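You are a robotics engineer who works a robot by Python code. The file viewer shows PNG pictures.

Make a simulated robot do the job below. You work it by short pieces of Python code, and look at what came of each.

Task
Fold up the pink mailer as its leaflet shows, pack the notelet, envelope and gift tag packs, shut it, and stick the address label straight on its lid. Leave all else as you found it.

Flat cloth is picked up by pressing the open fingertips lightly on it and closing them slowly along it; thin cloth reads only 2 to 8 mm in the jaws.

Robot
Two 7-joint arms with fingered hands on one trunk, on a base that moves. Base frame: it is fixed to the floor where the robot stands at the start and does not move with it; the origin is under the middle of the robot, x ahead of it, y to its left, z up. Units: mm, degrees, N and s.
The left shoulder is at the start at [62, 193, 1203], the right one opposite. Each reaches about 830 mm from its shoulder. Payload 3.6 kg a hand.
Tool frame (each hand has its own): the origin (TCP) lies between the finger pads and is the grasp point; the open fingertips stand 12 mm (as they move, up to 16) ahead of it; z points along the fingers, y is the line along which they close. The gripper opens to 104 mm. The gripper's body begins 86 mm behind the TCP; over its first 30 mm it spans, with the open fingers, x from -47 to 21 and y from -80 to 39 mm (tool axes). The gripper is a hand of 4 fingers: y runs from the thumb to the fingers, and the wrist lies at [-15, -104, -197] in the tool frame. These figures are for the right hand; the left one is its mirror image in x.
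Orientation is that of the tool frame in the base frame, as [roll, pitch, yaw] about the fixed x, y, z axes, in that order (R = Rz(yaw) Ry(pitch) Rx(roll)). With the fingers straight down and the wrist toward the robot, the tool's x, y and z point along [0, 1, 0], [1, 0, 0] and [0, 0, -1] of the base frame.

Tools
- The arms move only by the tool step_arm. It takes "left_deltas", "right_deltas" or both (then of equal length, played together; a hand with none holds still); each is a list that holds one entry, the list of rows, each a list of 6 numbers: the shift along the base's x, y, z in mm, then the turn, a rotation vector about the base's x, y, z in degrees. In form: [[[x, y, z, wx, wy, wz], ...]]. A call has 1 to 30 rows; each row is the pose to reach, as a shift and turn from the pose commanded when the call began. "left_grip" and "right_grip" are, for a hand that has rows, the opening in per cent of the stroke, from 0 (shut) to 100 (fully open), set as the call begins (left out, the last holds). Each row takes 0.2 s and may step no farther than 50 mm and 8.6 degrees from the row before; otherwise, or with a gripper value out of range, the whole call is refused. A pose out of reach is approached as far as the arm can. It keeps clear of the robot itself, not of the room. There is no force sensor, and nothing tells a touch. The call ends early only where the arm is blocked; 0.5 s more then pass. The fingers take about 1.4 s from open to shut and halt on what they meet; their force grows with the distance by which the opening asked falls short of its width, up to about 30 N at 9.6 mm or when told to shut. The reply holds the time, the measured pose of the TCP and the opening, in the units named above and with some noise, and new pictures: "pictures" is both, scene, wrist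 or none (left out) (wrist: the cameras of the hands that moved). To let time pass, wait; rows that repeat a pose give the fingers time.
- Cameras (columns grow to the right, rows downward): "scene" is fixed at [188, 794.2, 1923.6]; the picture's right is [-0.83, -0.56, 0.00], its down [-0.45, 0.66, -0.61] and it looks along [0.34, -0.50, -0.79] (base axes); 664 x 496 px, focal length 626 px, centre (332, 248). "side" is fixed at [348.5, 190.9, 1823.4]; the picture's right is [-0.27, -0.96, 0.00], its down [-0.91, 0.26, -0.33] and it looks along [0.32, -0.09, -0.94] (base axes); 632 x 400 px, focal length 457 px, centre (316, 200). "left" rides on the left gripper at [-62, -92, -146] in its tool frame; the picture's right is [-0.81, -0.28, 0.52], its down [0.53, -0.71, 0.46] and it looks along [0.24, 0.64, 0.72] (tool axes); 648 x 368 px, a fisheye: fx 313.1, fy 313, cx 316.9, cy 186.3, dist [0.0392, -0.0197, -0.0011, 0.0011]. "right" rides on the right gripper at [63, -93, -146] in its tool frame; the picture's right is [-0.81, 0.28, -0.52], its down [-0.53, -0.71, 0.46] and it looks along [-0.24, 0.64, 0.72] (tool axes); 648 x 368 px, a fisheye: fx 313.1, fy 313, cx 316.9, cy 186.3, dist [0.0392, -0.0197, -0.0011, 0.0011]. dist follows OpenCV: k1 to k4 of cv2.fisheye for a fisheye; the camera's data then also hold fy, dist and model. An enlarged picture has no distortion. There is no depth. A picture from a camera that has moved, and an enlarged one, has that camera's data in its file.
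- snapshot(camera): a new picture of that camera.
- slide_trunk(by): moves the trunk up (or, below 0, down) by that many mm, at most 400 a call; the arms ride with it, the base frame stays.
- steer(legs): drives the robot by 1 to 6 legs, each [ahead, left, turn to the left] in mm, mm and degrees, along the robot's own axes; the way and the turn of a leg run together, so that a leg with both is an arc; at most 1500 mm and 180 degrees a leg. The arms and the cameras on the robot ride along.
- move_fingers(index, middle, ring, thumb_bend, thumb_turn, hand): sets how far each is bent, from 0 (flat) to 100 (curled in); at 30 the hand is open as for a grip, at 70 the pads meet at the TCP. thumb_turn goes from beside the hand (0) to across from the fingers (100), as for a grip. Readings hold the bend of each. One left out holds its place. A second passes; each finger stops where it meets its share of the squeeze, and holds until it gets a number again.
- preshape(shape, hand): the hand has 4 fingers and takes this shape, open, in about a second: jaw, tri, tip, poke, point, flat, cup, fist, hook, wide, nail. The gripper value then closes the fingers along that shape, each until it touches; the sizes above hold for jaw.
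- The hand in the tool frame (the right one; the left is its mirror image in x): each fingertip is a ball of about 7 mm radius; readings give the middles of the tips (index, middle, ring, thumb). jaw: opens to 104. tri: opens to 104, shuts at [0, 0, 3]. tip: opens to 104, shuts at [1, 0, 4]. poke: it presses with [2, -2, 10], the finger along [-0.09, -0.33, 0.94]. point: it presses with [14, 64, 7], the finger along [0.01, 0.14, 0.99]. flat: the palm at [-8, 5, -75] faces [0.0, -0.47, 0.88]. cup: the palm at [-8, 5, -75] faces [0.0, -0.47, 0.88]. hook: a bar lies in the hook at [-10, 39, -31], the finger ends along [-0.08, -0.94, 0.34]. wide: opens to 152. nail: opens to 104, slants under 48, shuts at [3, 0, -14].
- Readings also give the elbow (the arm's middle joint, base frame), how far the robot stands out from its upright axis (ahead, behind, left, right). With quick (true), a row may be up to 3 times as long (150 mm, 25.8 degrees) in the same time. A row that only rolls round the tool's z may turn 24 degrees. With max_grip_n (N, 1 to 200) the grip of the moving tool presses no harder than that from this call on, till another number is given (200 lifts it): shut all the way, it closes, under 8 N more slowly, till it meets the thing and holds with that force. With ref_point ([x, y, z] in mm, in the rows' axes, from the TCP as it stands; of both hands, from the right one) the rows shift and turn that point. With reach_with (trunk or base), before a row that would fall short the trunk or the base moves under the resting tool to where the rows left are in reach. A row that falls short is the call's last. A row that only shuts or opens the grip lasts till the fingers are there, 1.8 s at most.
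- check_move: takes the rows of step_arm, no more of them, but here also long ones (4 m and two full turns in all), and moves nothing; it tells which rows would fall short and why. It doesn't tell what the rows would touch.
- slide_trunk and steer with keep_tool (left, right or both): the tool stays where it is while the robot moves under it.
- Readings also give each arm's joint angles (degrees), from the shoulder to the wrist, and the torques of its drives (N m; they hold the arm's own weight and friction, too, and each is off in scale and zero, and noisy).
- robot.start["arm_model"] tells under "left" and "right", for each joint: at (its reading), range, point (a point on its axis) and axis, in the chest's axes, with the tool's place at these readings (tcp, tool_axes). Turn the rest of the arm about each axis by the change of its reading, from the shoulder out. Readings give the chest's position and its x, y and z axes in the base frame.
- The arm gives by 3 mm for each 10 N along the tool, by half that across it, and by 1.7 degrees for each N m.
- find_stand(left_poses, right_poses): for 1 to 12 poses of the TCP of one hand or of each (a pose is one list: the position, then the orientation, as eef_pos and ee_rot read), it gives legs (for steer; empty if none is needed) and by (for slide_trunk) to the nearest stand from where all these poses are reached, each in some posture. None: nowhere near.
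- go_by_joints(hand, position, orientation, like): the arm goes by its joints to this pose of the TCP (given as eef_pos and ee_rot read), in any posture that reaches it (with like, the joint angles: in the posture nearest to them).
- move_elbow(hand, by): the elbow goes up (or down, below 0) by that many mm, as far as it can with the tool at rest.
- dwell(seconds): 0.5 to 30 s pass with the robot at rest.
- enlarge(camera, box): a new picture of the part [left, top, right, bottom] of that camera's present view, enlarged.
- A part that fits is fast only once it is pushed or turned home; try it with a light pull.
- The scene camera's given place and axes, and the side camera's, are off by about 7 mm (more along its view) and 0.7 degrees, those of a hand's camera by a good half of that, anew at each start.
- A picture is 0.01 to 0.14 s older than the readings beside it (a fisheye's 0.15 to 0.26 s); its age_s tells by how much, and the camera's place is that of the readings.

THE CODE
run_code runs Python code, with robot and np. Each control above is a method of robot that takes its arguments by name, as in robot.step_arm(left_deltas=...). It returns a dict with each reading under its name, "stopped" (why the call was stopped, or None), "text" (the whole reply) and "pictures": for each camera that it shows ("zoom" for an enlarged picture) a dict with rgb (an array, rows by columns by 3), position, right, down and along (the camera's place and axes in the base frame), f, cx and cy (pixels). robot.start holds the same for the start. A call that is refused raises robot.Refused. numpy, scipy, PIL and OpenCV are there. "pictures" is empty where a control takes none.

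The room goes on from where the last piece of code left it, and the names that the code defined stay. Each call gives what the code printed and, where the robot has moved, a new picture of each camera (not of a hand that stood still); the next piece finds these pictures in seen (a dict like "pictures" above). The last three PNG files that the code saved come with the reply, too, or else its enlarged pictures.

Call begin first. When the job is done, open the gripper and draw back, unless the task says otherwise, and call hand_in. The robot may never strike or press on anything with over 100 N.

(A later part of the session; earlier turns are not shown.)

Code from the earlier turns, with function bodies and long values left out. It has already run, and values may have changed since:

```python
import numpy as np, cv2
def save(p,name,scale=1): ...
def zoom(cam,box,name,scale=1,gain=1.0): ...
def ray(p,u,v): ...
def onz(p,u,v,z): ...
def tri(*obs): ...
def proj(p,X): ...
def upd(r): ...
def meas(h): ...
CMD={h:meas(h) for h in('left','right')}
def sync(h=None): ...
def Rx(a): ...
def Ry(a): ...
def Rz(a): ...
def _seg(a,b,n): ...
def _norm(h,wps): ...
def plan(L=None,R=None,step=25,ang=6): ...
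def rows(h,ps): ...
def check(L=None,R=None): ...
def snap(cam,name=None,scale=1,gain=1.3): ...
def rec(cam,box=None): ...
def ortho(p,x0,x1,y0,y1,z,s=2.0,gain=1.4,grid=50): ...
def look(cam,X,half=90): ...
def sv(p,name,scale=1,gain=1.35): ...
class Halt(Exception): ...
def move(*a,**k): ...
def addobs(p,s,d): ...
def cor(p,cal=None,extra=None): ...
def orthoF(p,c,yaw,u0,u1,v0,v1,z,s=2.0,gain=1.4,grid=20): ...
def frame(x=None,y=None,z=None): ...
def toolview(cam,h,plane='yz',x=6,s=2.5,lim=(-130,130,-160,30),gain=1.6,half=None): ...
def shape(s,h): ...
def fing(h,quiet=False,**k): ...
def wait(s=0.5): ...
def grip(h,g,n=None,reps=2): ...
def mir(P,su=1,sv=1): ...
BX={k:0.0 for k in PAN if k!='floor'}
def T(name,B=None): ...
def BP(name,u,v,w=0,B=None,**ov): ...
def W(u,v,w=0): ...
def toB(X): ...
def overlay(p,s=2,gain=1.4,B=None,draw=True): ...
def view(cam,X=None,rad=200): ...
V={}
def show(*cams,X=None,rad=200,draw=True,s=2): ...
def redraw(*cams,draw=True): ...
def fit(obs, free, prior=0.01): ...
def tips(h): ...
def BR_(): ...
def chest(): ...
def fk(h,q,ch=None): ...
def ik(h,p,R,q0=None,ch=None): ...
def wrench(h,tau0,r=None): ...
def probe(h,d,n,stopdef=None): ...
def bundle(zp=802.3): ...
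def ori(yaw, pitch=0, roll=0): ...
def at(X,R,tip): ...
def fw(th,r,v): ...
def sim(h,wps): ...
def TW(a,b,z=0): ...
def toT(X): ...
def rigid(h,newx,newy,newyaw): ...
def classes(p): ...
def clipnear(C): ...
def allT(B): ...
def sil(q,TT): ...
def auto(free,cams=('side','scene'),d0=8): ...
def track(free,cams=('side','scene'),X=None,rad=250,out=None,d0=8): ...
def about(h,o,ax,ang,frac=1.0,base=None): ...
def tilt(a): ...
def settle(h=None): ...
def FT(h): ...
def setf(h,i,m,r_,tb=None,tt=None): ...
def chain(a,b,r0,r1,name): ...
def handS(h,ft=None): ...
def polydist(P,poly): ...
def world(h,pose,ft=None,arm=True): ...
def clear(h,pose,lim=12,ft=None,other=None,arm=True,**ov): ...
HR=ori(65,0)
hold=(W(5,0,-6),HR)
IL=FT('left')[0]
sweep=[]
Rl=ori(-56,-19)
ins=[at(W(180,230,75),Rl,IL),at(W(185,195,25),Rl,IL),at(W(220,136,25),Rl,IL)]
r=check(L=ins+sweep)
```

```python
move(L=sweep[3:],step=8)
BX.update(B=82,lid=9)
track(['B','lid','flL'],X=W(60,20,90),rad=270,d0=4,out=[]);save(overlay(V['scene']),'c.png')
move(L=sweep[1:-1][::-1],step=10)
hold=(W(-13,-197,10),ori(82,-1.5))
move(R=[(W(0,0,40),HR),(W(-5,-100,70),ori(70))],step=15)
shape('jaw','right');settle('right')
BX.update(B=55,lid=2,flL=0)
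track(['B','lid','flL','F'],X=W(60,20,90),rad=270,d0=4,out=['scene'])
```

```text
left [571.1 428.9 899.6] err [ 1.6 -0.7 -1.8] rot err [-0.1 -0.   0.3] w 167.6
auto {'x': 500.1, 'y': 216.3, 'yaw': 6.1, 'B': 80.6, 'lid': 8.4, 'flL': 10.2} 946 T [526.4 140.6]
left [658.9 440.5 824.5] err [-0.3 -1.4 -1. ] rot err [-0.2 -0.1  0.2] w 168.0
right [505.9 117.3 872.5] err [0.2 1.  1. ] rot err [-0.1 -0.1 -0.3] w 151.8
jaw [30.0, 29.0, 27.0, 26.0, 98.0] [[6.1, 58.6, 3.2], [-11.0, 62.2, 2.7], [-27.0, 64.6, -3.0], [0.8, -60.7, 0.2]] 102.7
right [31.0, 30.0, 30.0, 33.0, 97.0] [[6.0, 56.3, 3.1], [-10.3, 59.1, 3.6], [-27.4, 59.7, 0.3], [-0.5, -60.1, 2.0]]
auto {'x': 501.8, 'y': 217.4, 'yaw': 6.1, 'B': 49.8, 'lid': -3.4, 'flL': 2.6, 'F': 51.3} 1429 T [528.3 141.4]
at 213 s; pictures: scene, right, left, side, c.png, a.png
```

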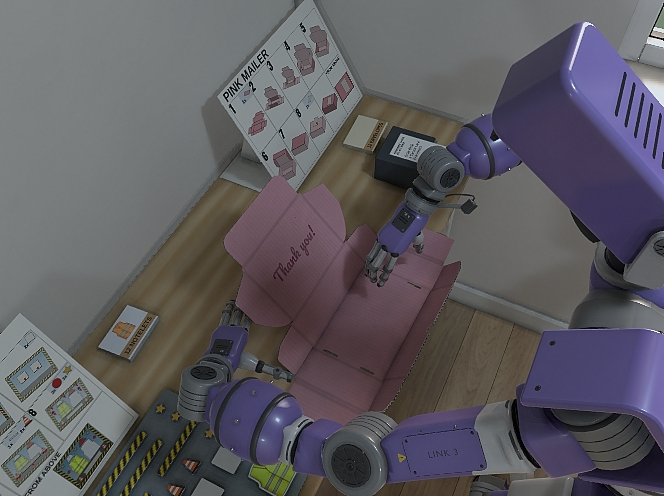

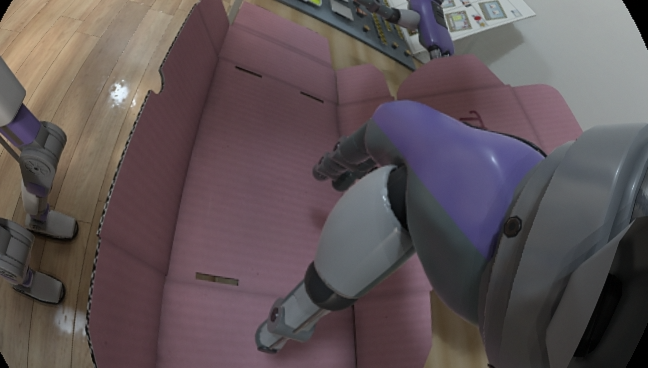

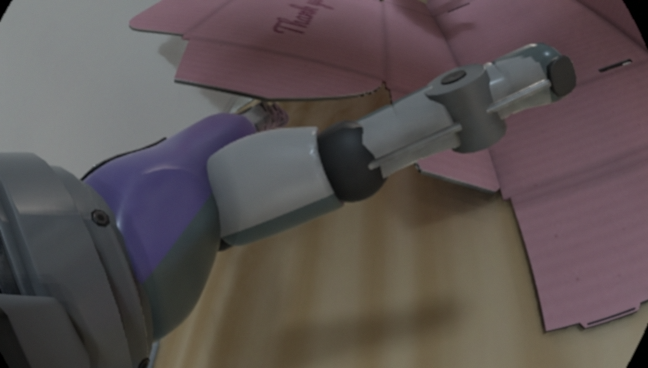

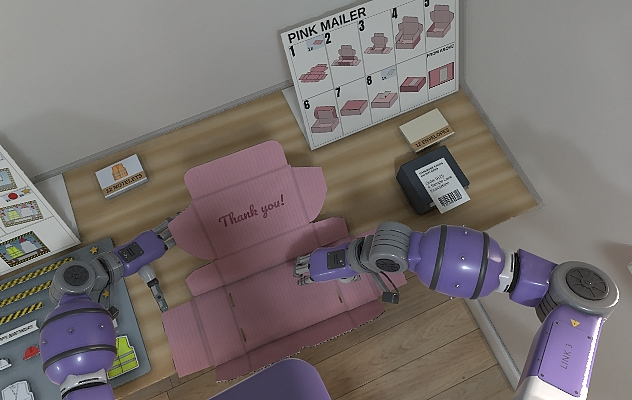

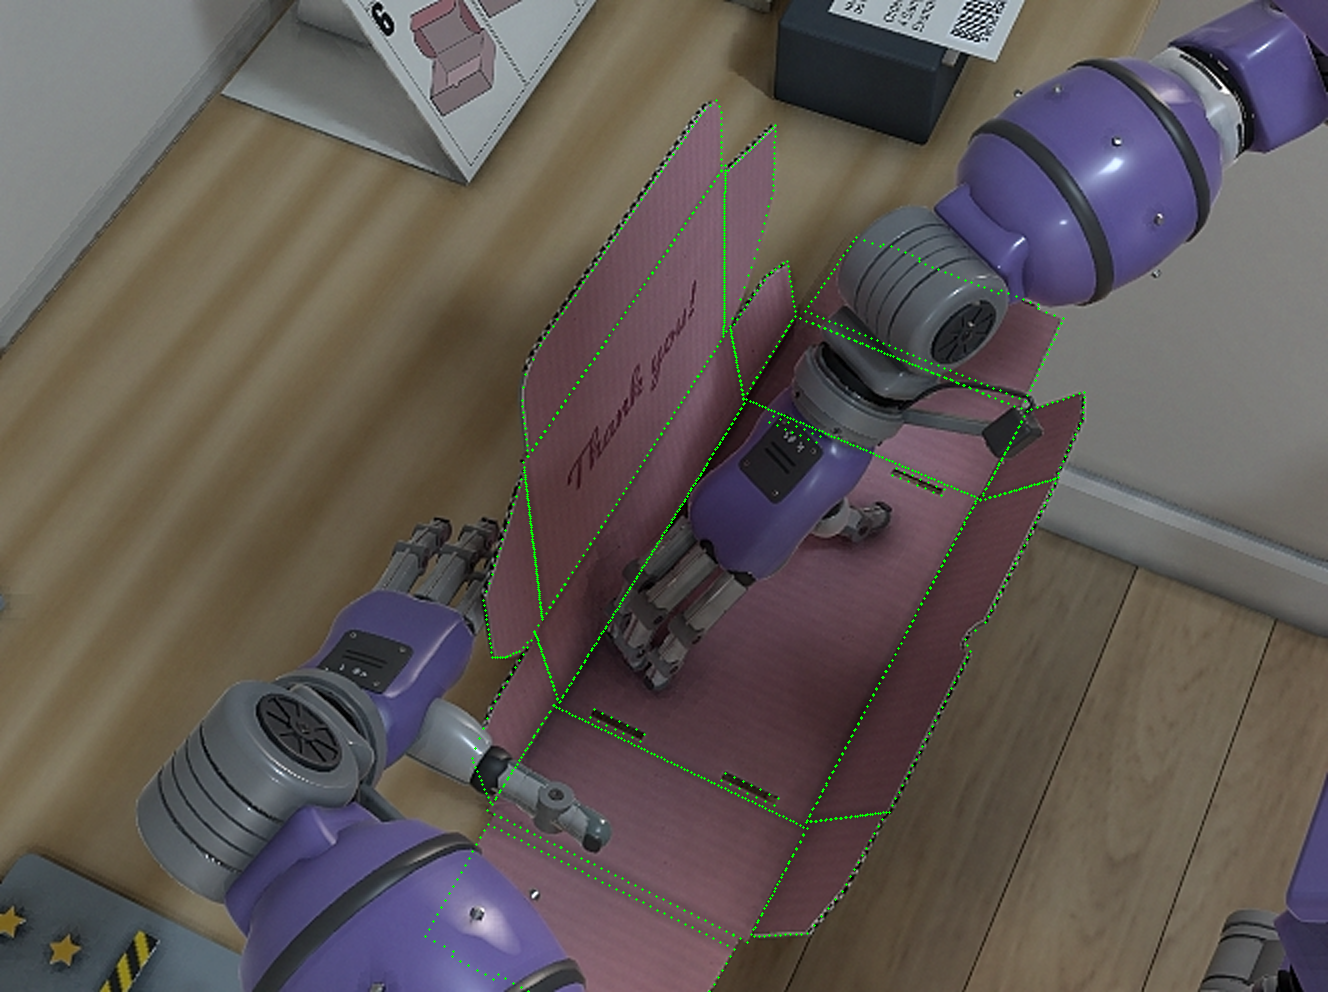

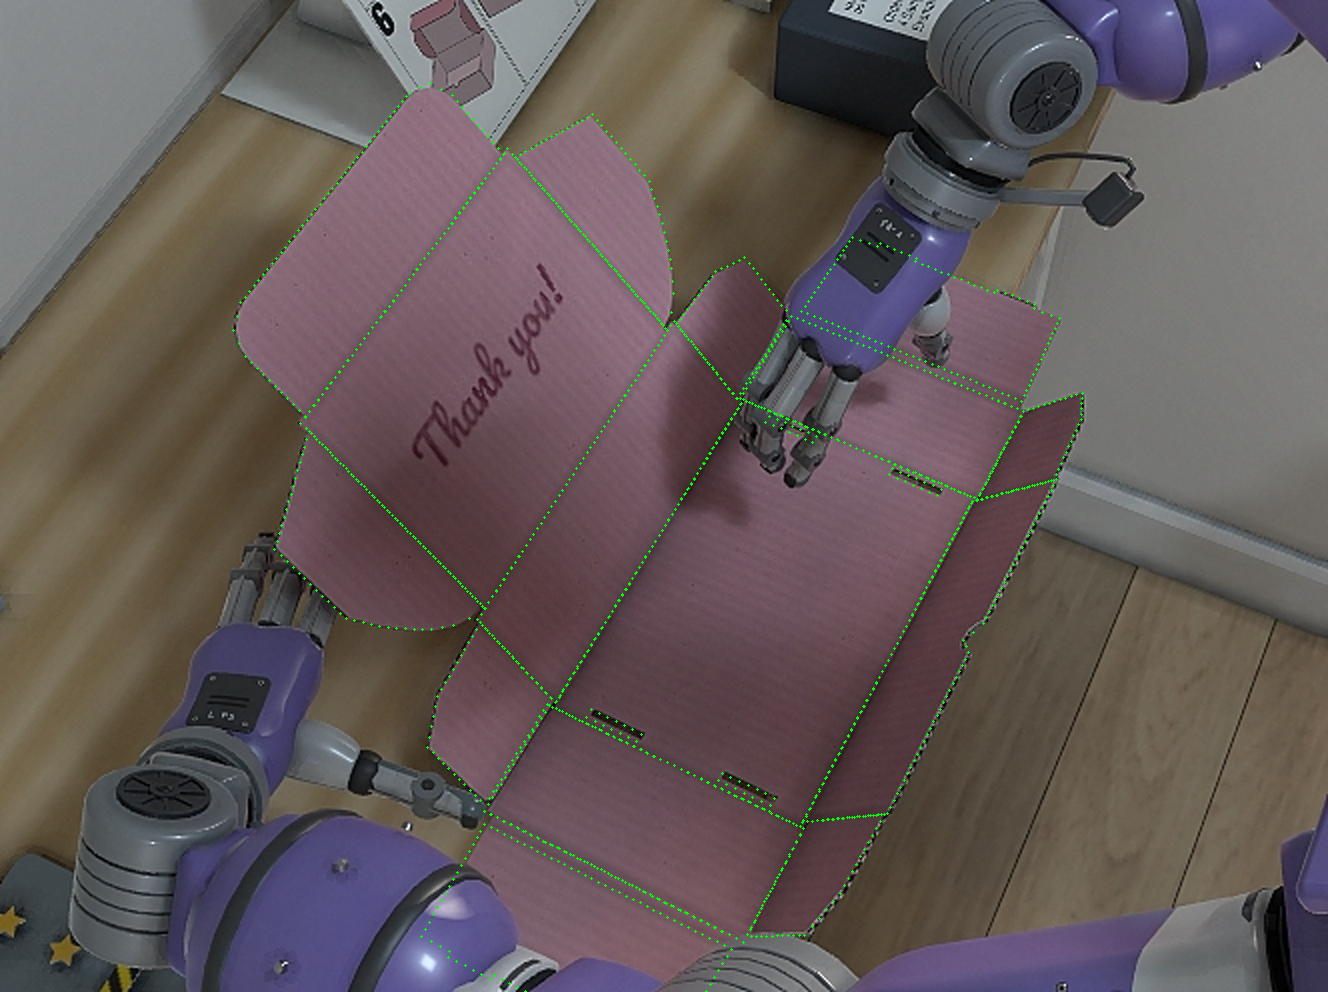

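```python
BX.update(x=500,y=215.8)
HR=ori(82,-1.5);hold=(W(-13,-197,10),HR)
clear('right',hold,15,B=114,lid=9)
move(R=[(hold[0]+[0,0,45],HR),(hold[0]+[0,0,6],HR)],step=15);move(R=[(hold[0]-[0,0,12],HR)],step=5);print(toB(tips('right')))
def lidpush(b):
    Rl=ori(-81-max(0,b-85)*0.15,-7+max(0,b-85)*0.15);X=BP('lid',76+137,113,-10,B=dict(BX,B=b,lid=3));return at(X,Rl,IL)
s2=[lidpush(b) for b in(95,105,113)]
clear('left',s2[-1],15,other=CMD['right'],B=110,lid=9,flL=10)
move(L=sweep[2:]+s2,step=8)
BX.update(B=110,lid=9,flL=10)
track(['B','lid','flL'],X=W(20,20,100),rad=270,d0=4)
```

```text
inR:thumb3 -2 | SR:middle3 -0 | table:thumb3 0 | SR:index3 0 | SR:ring3 3 | flR:palm 13 | flR:ring1 13 | SR:index2 13
right [507.8  18.8 816.6] err [-0.3  0.3 -0.9] rot err [-0.2  0.2 -0.1] w 98.3
right [508.2  20.9 810.6] err [ 0.1  2.4 11.1] rot err [ 0.8 -0.5 -0.2] w 101.1
[[ -10.5 -138.     8.2]
 [   5.5 -139.7    8.6]
 [  23.  -139.5   11.4]
 [ -21.9 -255.6    4.7]]
flL:index3 2 | lid:index3 3 | flL:index2 8 | lid:index2 13
left [509.3 426.2 900.2] err [-0.4 -0.2 -0.7] rot err [-0.1 -0.   0.6] w 173.0
auto {'x': 500.8, 'y': 216.3, 'yaw': 6.1, 'B': 110.1, 'lid': 8.8, 'flL': 12.1} 770 T [527.1 140.6]
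at 225 s; pictures: scene, right, left, side, a.png, b.png
```

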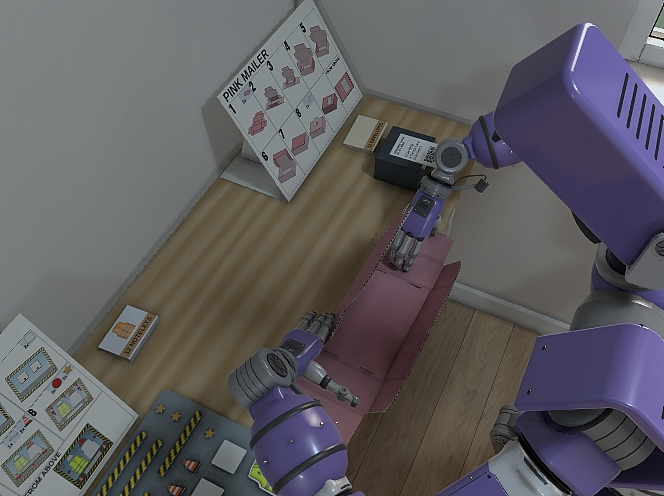

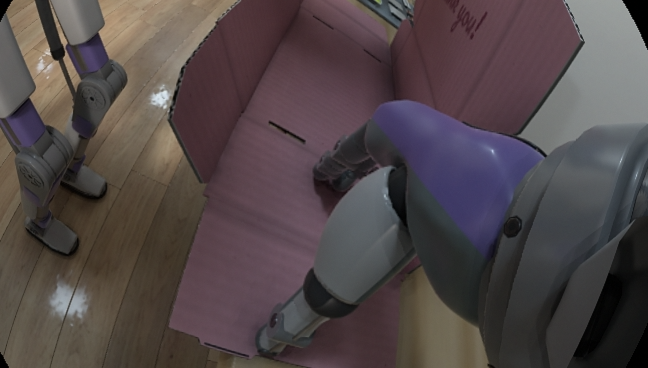

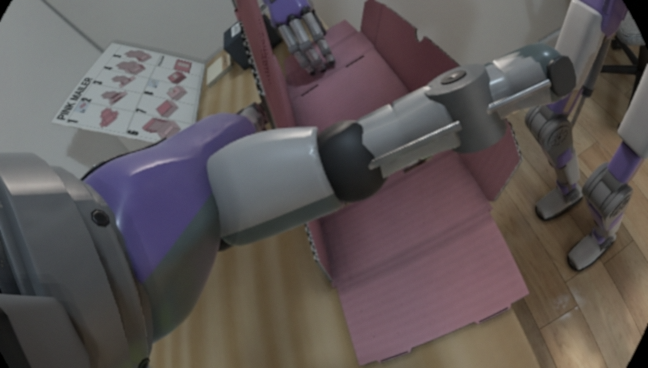

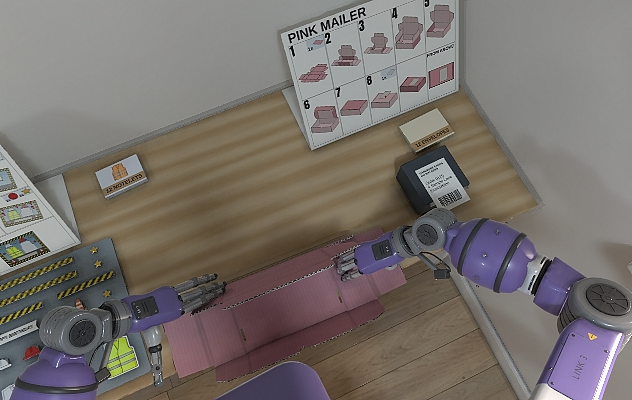

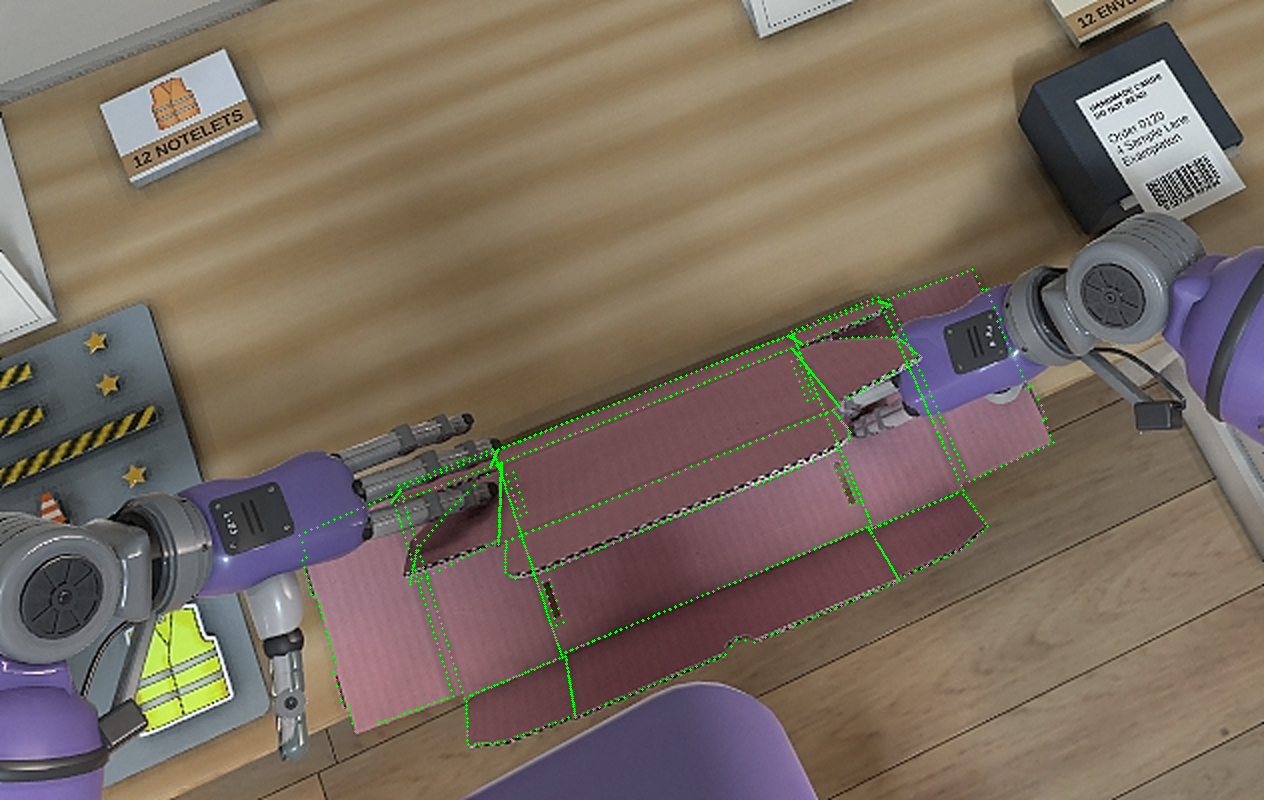

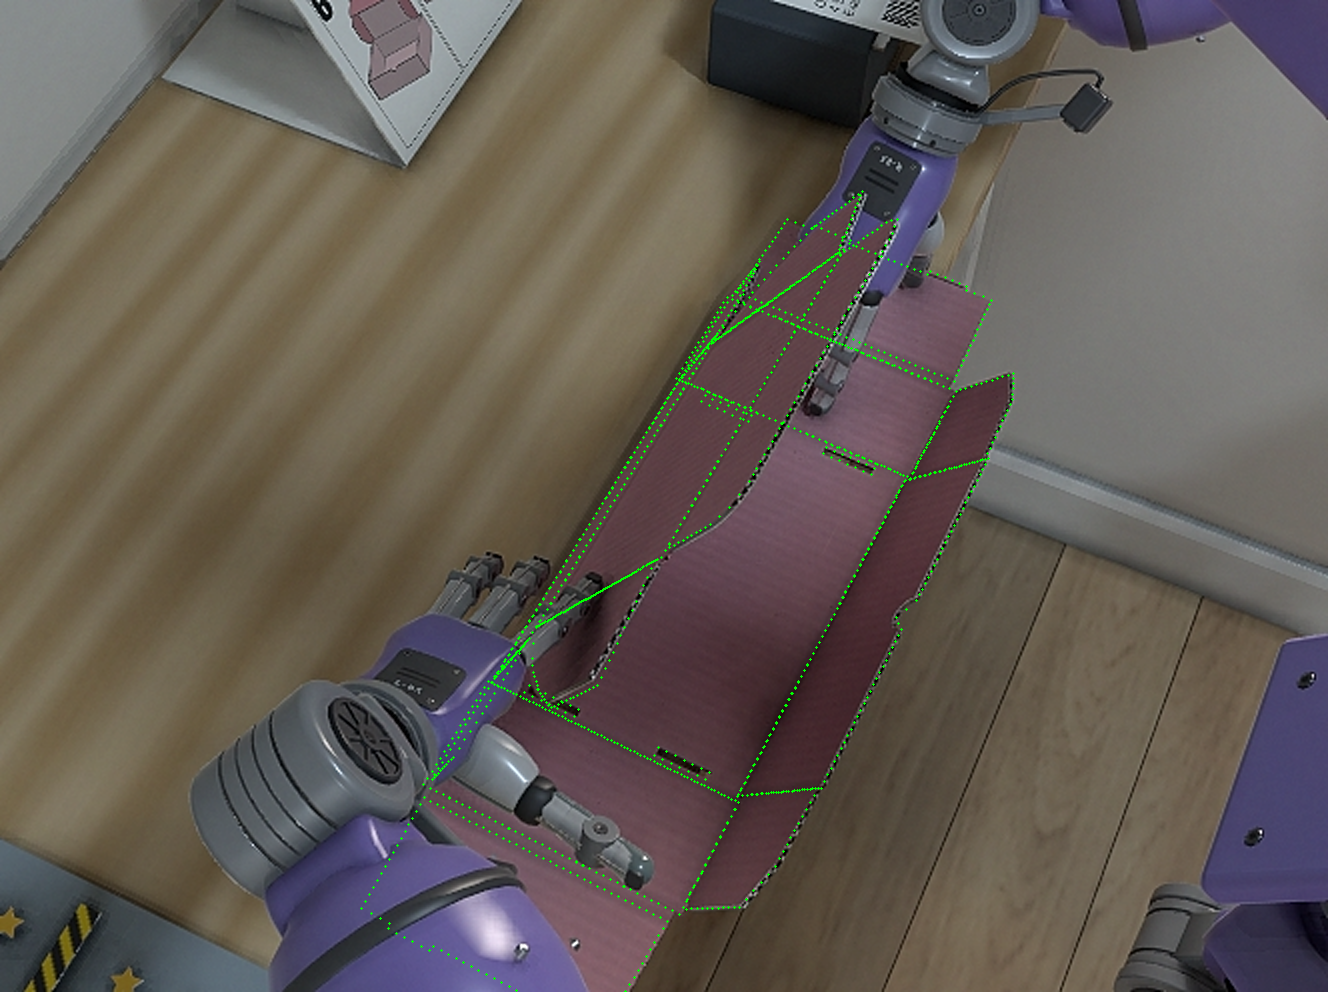

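```python
move(L=[lidpush(118)],step=5);wait(1)
BX.update(B=115);track(['B','lid','flL'],X=W(20,20,100),rad=270,d0=2,out=[])
move(L=[lidpush(b) for b in(105,95,85,72)],step=8);wait(2)
BX.update(B=88,lid=0,flL=0)
track(['B','lid','flL','F'],X=W(20,20,100),rad=270,d0=4,out=['scene'])
```

```text
left [499.9 424.6 896.5] err [-1.1 -1.6 -1. ] rot err [-0.2 -0.3  0.5] w 163.2
auto {'x': 500.9, 'y': 216.1, 'yaw': 6.3, 'B': 114.0, 'lid': 10.8, 'flL': 12.4} 872 T [527.1 140.3]
left [598.3 432.9 891. ] err [-1.1 -1.3 -2.7] rot err [-0.1  0.2  0.1] w 168.2
auto {'x': 499.2, 'y': 216.3, 'yaw': 6.3, 'B': 88.2, 'lid': 3.0, 'flL': 6.2, 'F': 53.4} 954 T [525.5 140.7]
at 241 s; pictures: scene, left, side, a.png
```

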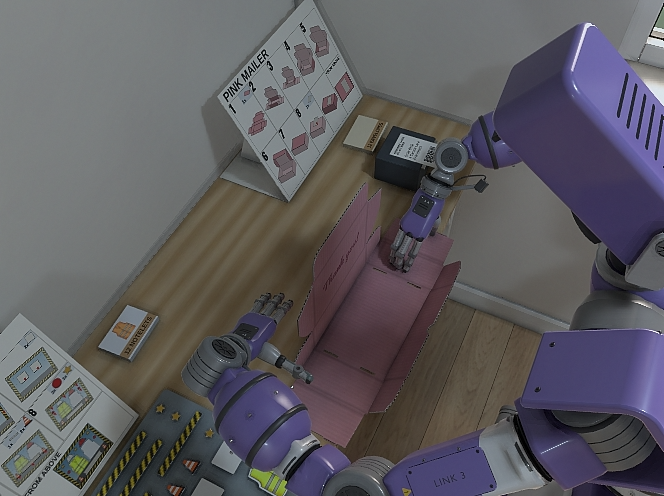

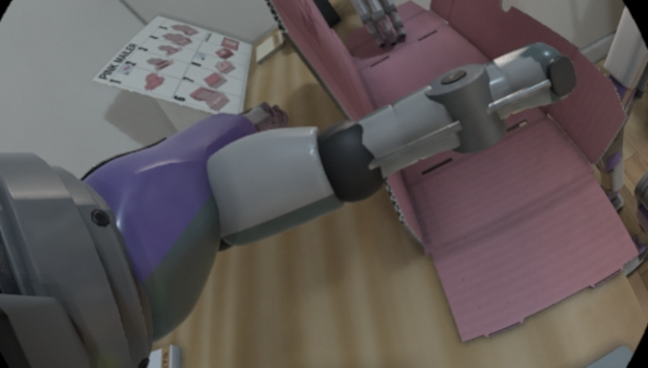

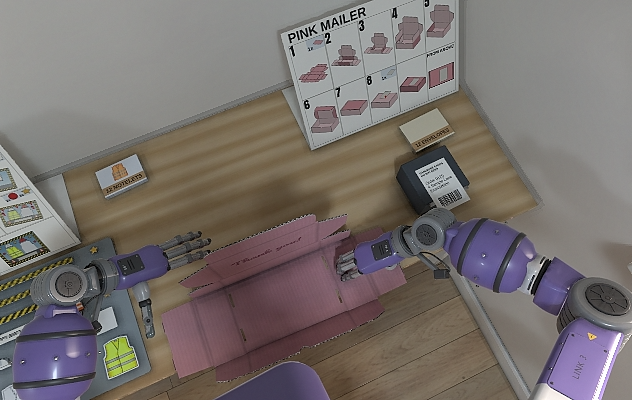

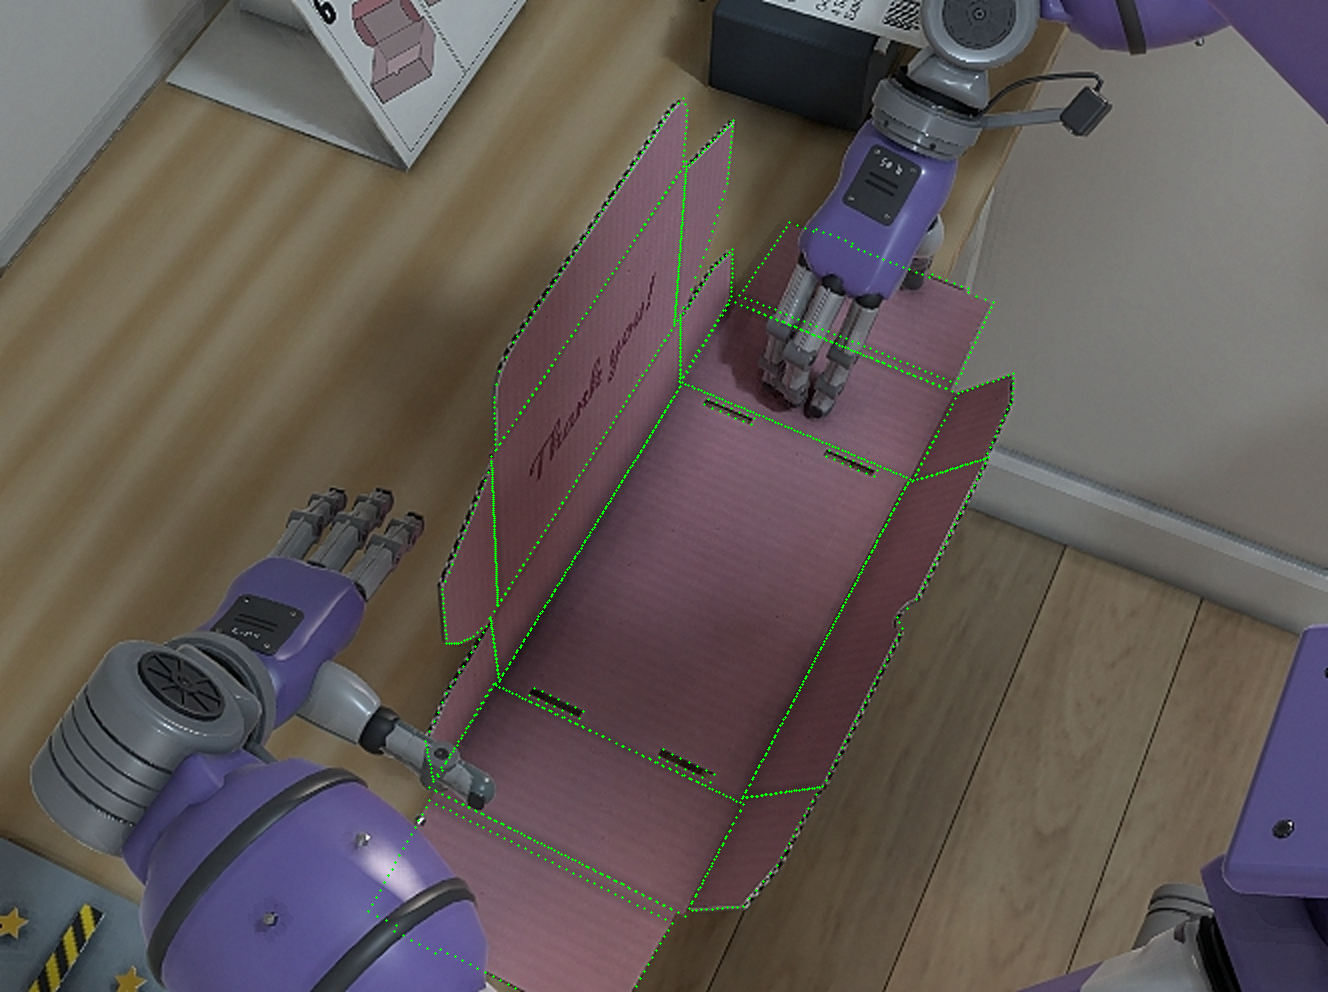

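```python
BX.update(x=500,y=215.8,yaw=6.2,flL=2,lid=1,B=89)
move(L=[at(W(110,240,140),CMD['left'][1],IL)],R=[(CMD['right'][0]+[0,0,55],None)],step=20)
shape('wide','right');settle('right')
HR=ori(82,-0.7);hold=(W(12,-105,-6),HR)
clear('right',hold,20,F=120)
move(R=[(hold[0]+[0,0,45],HR),(hold[0]+[0,0,6],HR)],step=15);move(R=[(hold[0]-[0,0,13],HR)],step=5);print(toB(tips('right')))
def lead(h,R,panel,u,v,off=-8.2,fingers=(0,1,2),ref=1,**ov):
    # put the reference fingertip over (u,v) of the panel, and shift along the normal so the nearest fingertip is 'off' from it
    B=dict(BX,**ov);Rm,t=T(panel,B);n=Rm[:,2];ft=R.apply(FT(h));p=Rm@np.array([u,v,0.])+t-ft[ref]
    d=np.array([(p+ft[i]-t)@n for i in fingers]);return (p+n*(off-(d.max() if off<0 else d.min())),R)
def fpush(a): return lead('left',ori(-42,-15+(a-50)*0.12),'F',-76-54,-5,ref=2,F=a)
for a in(40,70,95,118): clear('left',fpush(a),10,other=CMD['right'],F=a)
wl=[at(W(-60,230,150),ori(-55,-12),IL),at(W(-190,60,90),ori(-42,-16),IL)]+[fpush(a) for a in(40,55,70,85,100,118)]
check(L=wl)
```

```text
left [571.3 558.7 903.6] err [ 0.9  0.3 -1.4] rot err [-0.1 -0.   0.1] w 168.2
right [508.6  19.1 853.7] err [ 0.5  0.6 -0.8] rot err [-0.3  0.  -0. ] w 102.8
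wide [15.0, 17.0, 16.0, 0.0, 100.0] [[6.0, 82.1, -13.4], [-10.6, 82.1, -12.0], [-27.1, 79.0, -13.4], [3.2, -83.6, -14.0]] 149.5
right [14.0, 16.0, 13.0, 0.0, 100.0] [[6.2, 82.3, -15.3], [-10.6, 83.3, -13.3], [-27.7, 84.0, -16.5], [-0.3, -82.5, -13.9]]
SR:thumb3 -2 | brR:thumb3 -1 | floor:middle3 0 | table:thumb3 1 | floor:index3 2 | inR:thumb3 3 | floor:ring3 3 | lid:palm 15 | floor:index2 16
right [521.6 113.2 800.5] err [-1.7  0.5 -1. ] rot err [-0.1  0.4 -0.1] w 151.8
right [523.9 114.4 793.2] err [ 0.6  1.7 10.7] rot err [ 0.4 -0.2 -0.3] w 151.9
[[  18.5  -21.3    7.5]
 [  34.7  -21.2    8.6]
 [  51.9  -24.9   10.3]
 [  -0.8 -187.2    6.3]]
F:ring3 0 | F:ring2 2 | F:middle3 5 | F:middle2 8
F:ring3 0 | F:ring2 7 | F:middle3 7
F:ring3 0 | F:middle3 7
F:ring3 -0 | F:middle3 5
left hand would fall short: row 2, 3, 7, 8 (row 2: joint 4 at its end (1 is at the shoulder); short by 98.0 mm and 6.0 degrees; another posture of the arm reaches the last pose; with reach_with the robot looks for a place from which the rows are in reach)
left fingertips at the last pose, as now bent (base frame): [[417.0, 168.0, 852.0], [439.0, 180.0, 849.0], [444.0, 204.0, 852.0], [241.0, 177.0, 900.0]]
at 251 s; pictures: scene, right, left, side
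```

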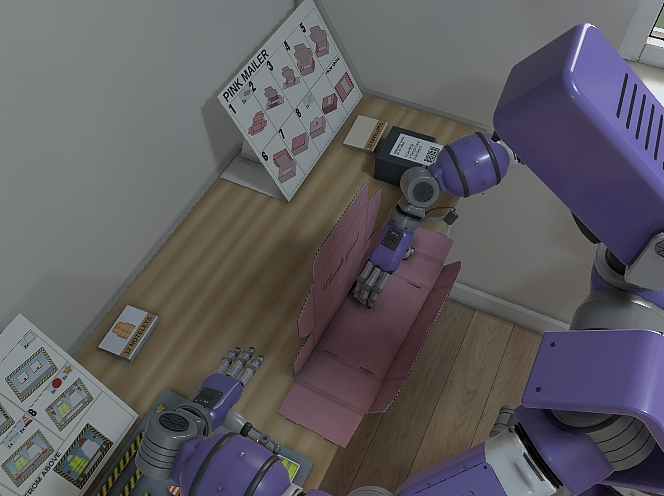

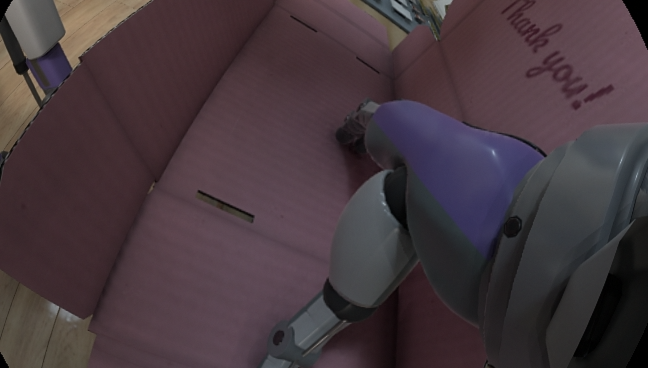

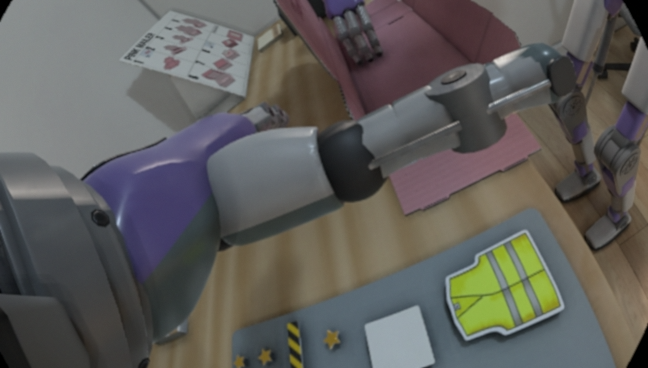

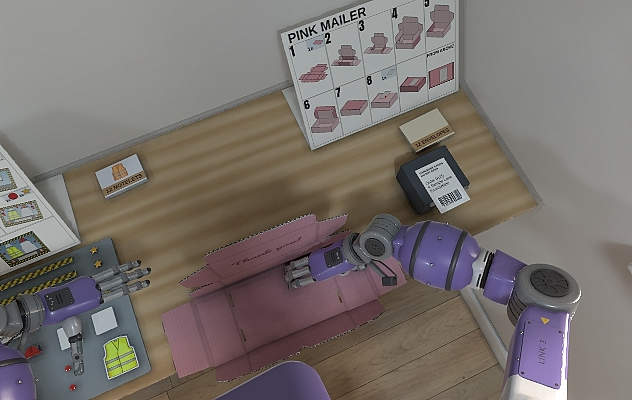

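```python
def fpush(a): return lead('left',ori(-62,-20+(a-50)*0.06),'F',-76-54,15,ref=2,F=a)
for a in(42,70,95,118): clear('left',fpush(a),10,other=CMD['right'],F=a)
wl=[at(W(-60,250,130),ori(-70,-18),IL),at(W(-205,180,70),ori(-68,-22),IL),(fpush(40)[0]+BR_().apply([-30,20,0]),fpush(40)[1])]+[fpush(a) for a in(40,55,70,85,100,118)]
for w in wl[:3]: clear('left',w)
sim('left',wl)
check(L=wl)
```

```text
F:ring3 0 | F:ring2 0 | F:ring1 3 | F:middle3 10
F:ring3 0 | F:ring2 4
F:ring3 0 | F:ring2 7
F:ring3 -0 | F:ring2 9
free
free
free
[  43.   86.  -55.  104.  149.  -43. -102.] 0.0 elbow [  89.6  709.9 1193.6] wrist [ 329.7  688.5 1033.3]
[ -39.   69.    7.  120.  138.  -31. -114.] 0.0 elbow [ -18.7  678.  1151.8] wrist [182.1 605.9 956.1]
[-19.  25. -11. 127.  62. -44. -67.] 0.0 elbow [-81.4 500.1 994.4] wrist [190.  430.  921.9]
[-12.  21. -14. 125.  57. -48. -62.] 0.0 elbow [-55.2 481.9 969.6] wrist [222.  413.3 922. ]
[-11.  20. -13. 127.  54. -51. -58.] 0.0 elbow [-48.5 480.3 965.2] wrist [231.7 413.1 937. ]
[ -8.  20. -13. 129.  52. -55. -54.] 0.0 elbow [-37.7 479.1 959. ] wrist [244.  413.  949.2]
[ -5.  19. -13. 129.  51. -58. -52.] 0.0 elbow [-23.9 478.1 952. ] wrist [258.1 413.2 958.2]
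[ -2.  18. -13. 128.  50. -60. -50.] 0.0 elbow [ -8.6 477.4 945.4] wrist [273.1 413.3 963.6]
[  1.  18. -13. 126.  49. -62. -48.] 0.0 elbow [  9.7 476.3 938.7] wrist [291.  413.4 965.1]
every row is in reach
left fingertips at the last pose, as now bent (base frame): [[404.0, 199.0, 852.0], [429.0, 203.0, 851.0], [442.0, 223.0, 852.0], [238.0, 273.0, 876.0]]
at 251 s; pictures: scene, side
```

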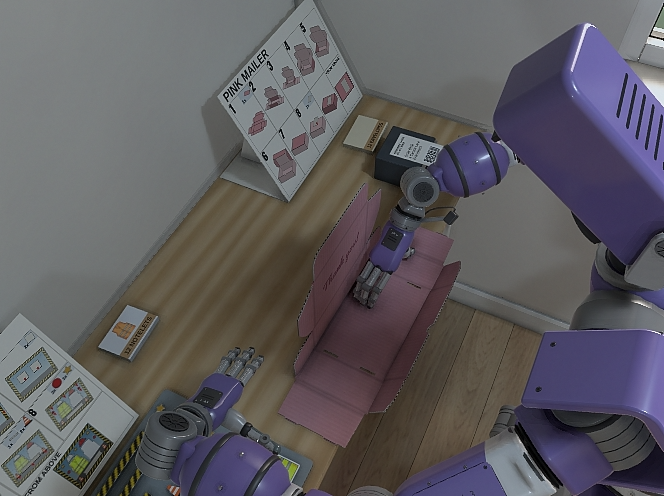

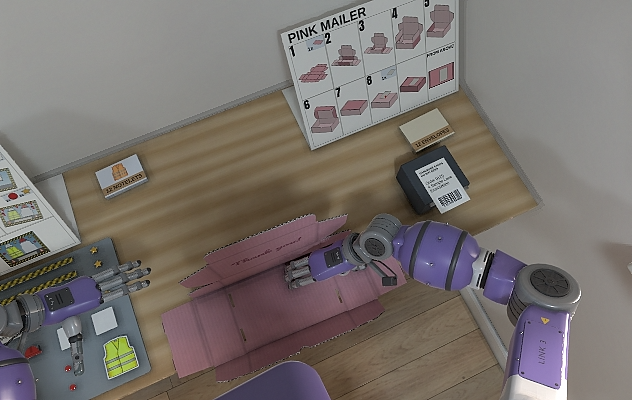

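```python
move(L=wl[:3],step=25)
move(L=wl[3:],step=7);wait(1)
BX['F']=116
show('side','right',X=W(-40,0,40),rad=170)
```

```text
left [271.6 282.  774.1] err [ 0.1 -1.3 -0. ] rot err [-0.1  0.1  0.1] w 168.2
left [364.2 277.3 802.9] err [-1.3  0.1 -1.2] rot err [-0.1 -0.4 -0.2] w 168.2
at 263 s; pictures: scene, left, side, a.png, b.png
```

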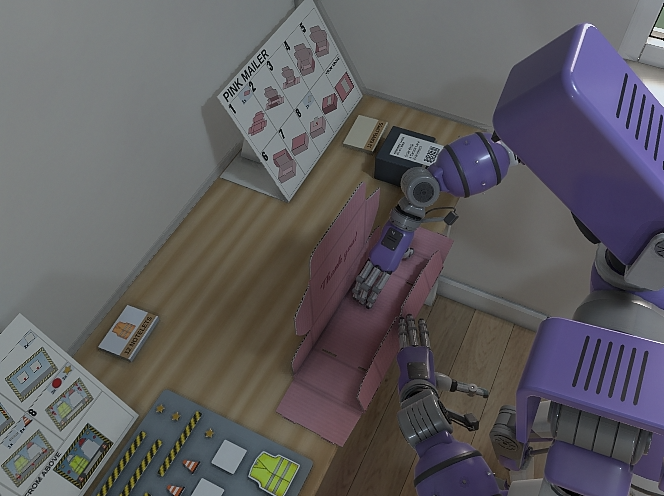

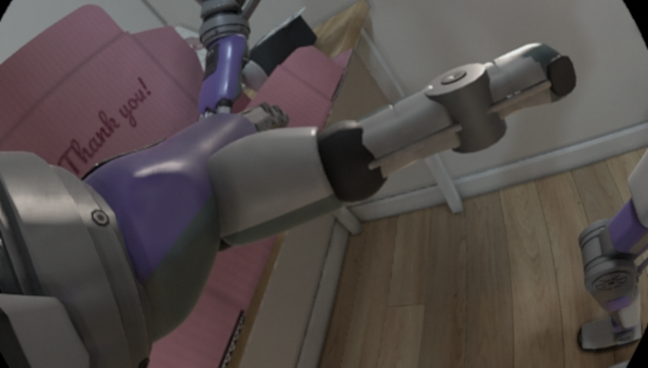

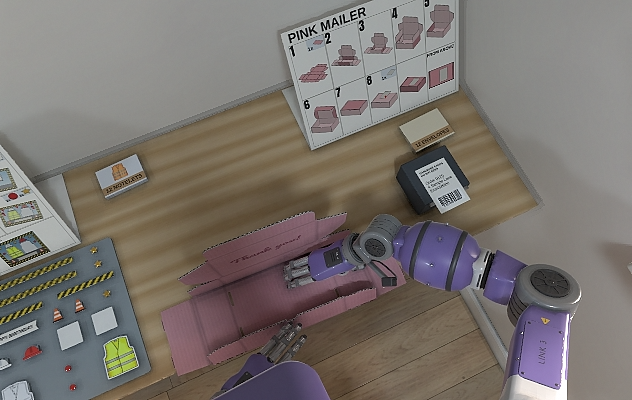

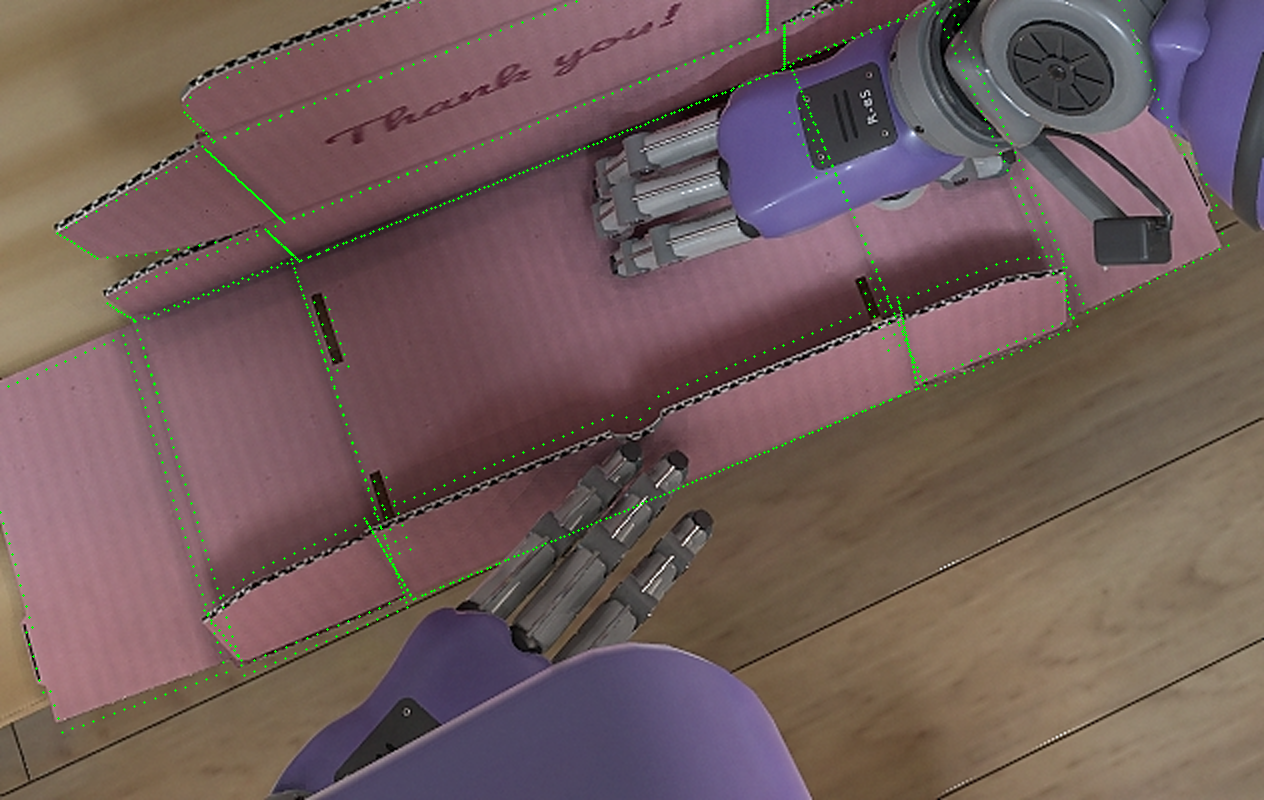

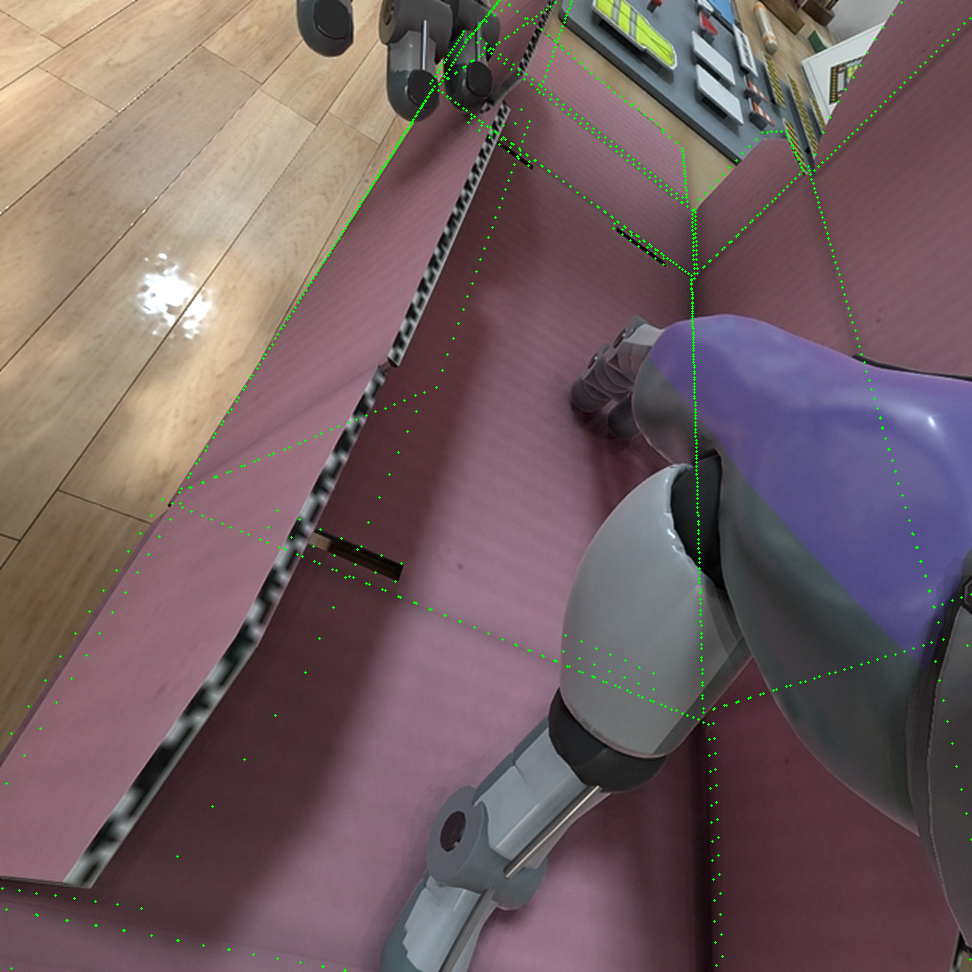

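```python
fit([('side','F',-147.5,-115,902,317),('side','F',-147.5,115,374,528),('side','eFR',-130,-187.5,1064,271),('side','eFL',-130,187.5,205,621),('side','floor',40.7,112,327,328),('side','floor',-71,265.5,58,720),('side','floor',-71,-265.5,1220,247),('right','F',-147.5,-115,395,360)],['x','y','yaw','F'])
print(toB(tips('left')))
def energy(p):
    if 'en' not in p:
        g=p['rgb'].astype(np.float32);sat=g.max(2)-g.min(2);g=g.mean(2);k=np.ones((5,5),np.uint8)
        e=np.abs(g-cv2.medianBlur(g.astype(np.uint8),7));p['en']=cv2.GaussianBlur(np.minimum(e,35),(0,0),1.2)
    return p['en']
TOP={'F':[((-147.5,112),(-147.5,12)),((-147.5,-112),(-147.5,-12))],'tuck':[((362,80),(362,-80))]}
for s_,n in((1,'L'),(-1,'R')):
    TOP['eF'+n]=[((-145,117*s_),(-142,163*s_)),((-142,163*s_),(-130,187*s_))];TOP['eB'+n]=[((145,117*s_),(142,163*s_)),((142,163*s_),(130,187*s_))]
    TOP['fl'+n]=[((289,109*s_),(267.5,169*s_))]
def scan(k,rng,cams=('side','scene'),edges=None,set_=True):
    sc=[]
    for a in rng:
        TT=allT(dict(BX,**{k:a}));s=0
        for c in cams:
            q=cor(V[c]);E=energy(V[c]);P=np.concatenate([np.linspace(p1+(0,),p2+(0,),int(np.hypot(p1[0]-p2[0],p1[1]-p2[1]))) @TT[e][0].T+TT[e][1] for e in(edges or [k]) for p1,p2 in TOP[e]])
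            uv=proj(q,P).astype(np.float32)-.5;s+=cv2.remap(E,uv[None,:,0],uv[None,:,1],cv2.INTER_LINEAR).mean()
        sc.append(s)
    i=int(np.argmax(sc));print('scan',k,rng[i],'score %.1f median %.1f'%(sc[i],np.median(sc)))
    if set_: BX[k]=float(rng[i])
scan('F',np.arange(80,130,.5),['side'])
dF=116.5-BX['F'];print(dF)
p_,R_=CMD['left'];n_=T('F')[0][:,2]
move(L=[(p_+n_*np.radians(dF)*56+[0,0,-1],R_)],step=4);wait(1)
V['side']=view('side',W(-40,0,40),170);scan('F',np.arange(80,130,.5),['side'])
move(L=[fpush(a) for a in(105,90,72)],step=7);wait(2)
V['side']=view('side',W(-40,0,40),170);V['scene']=view('scene',W(-40,0,40),200);scan('F',np.arange(70,110,.5));redraw('side')
```

```text
{'x': 501.6, 'y': 215.2, 'yaw': 5.7, 'F': 109.1} res [ 4. -3. -6.  3.  6. -3.  0. -4.  5. -0.  2.  3.  9.  1.  6. -9.]
[[ -98.6   -5.7   54.2]
 [ -73.4   -4.4   52.2]
 [ -59.1   12.7   56.2]
 [-256.3   85.4   76.2]]
scan F 109.0 score 25.6 median 1.8
7.5
left [370.3 276.2 799.2] err [-2.1 -1.7 -1.5] rot err [-0.1 -0.4 -0.2] w 168.2
scan F 112.5 score 25.2 median 2.0
left [320.8 271.4 789.8] err [-0.8 -0.  -0.8] rot err [ 0.1 -0.2  0.1] w 168.2
scan F 87.5 score 52.1 median 2.6
at 270 s; pictures: scene, left, side, a.png
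```

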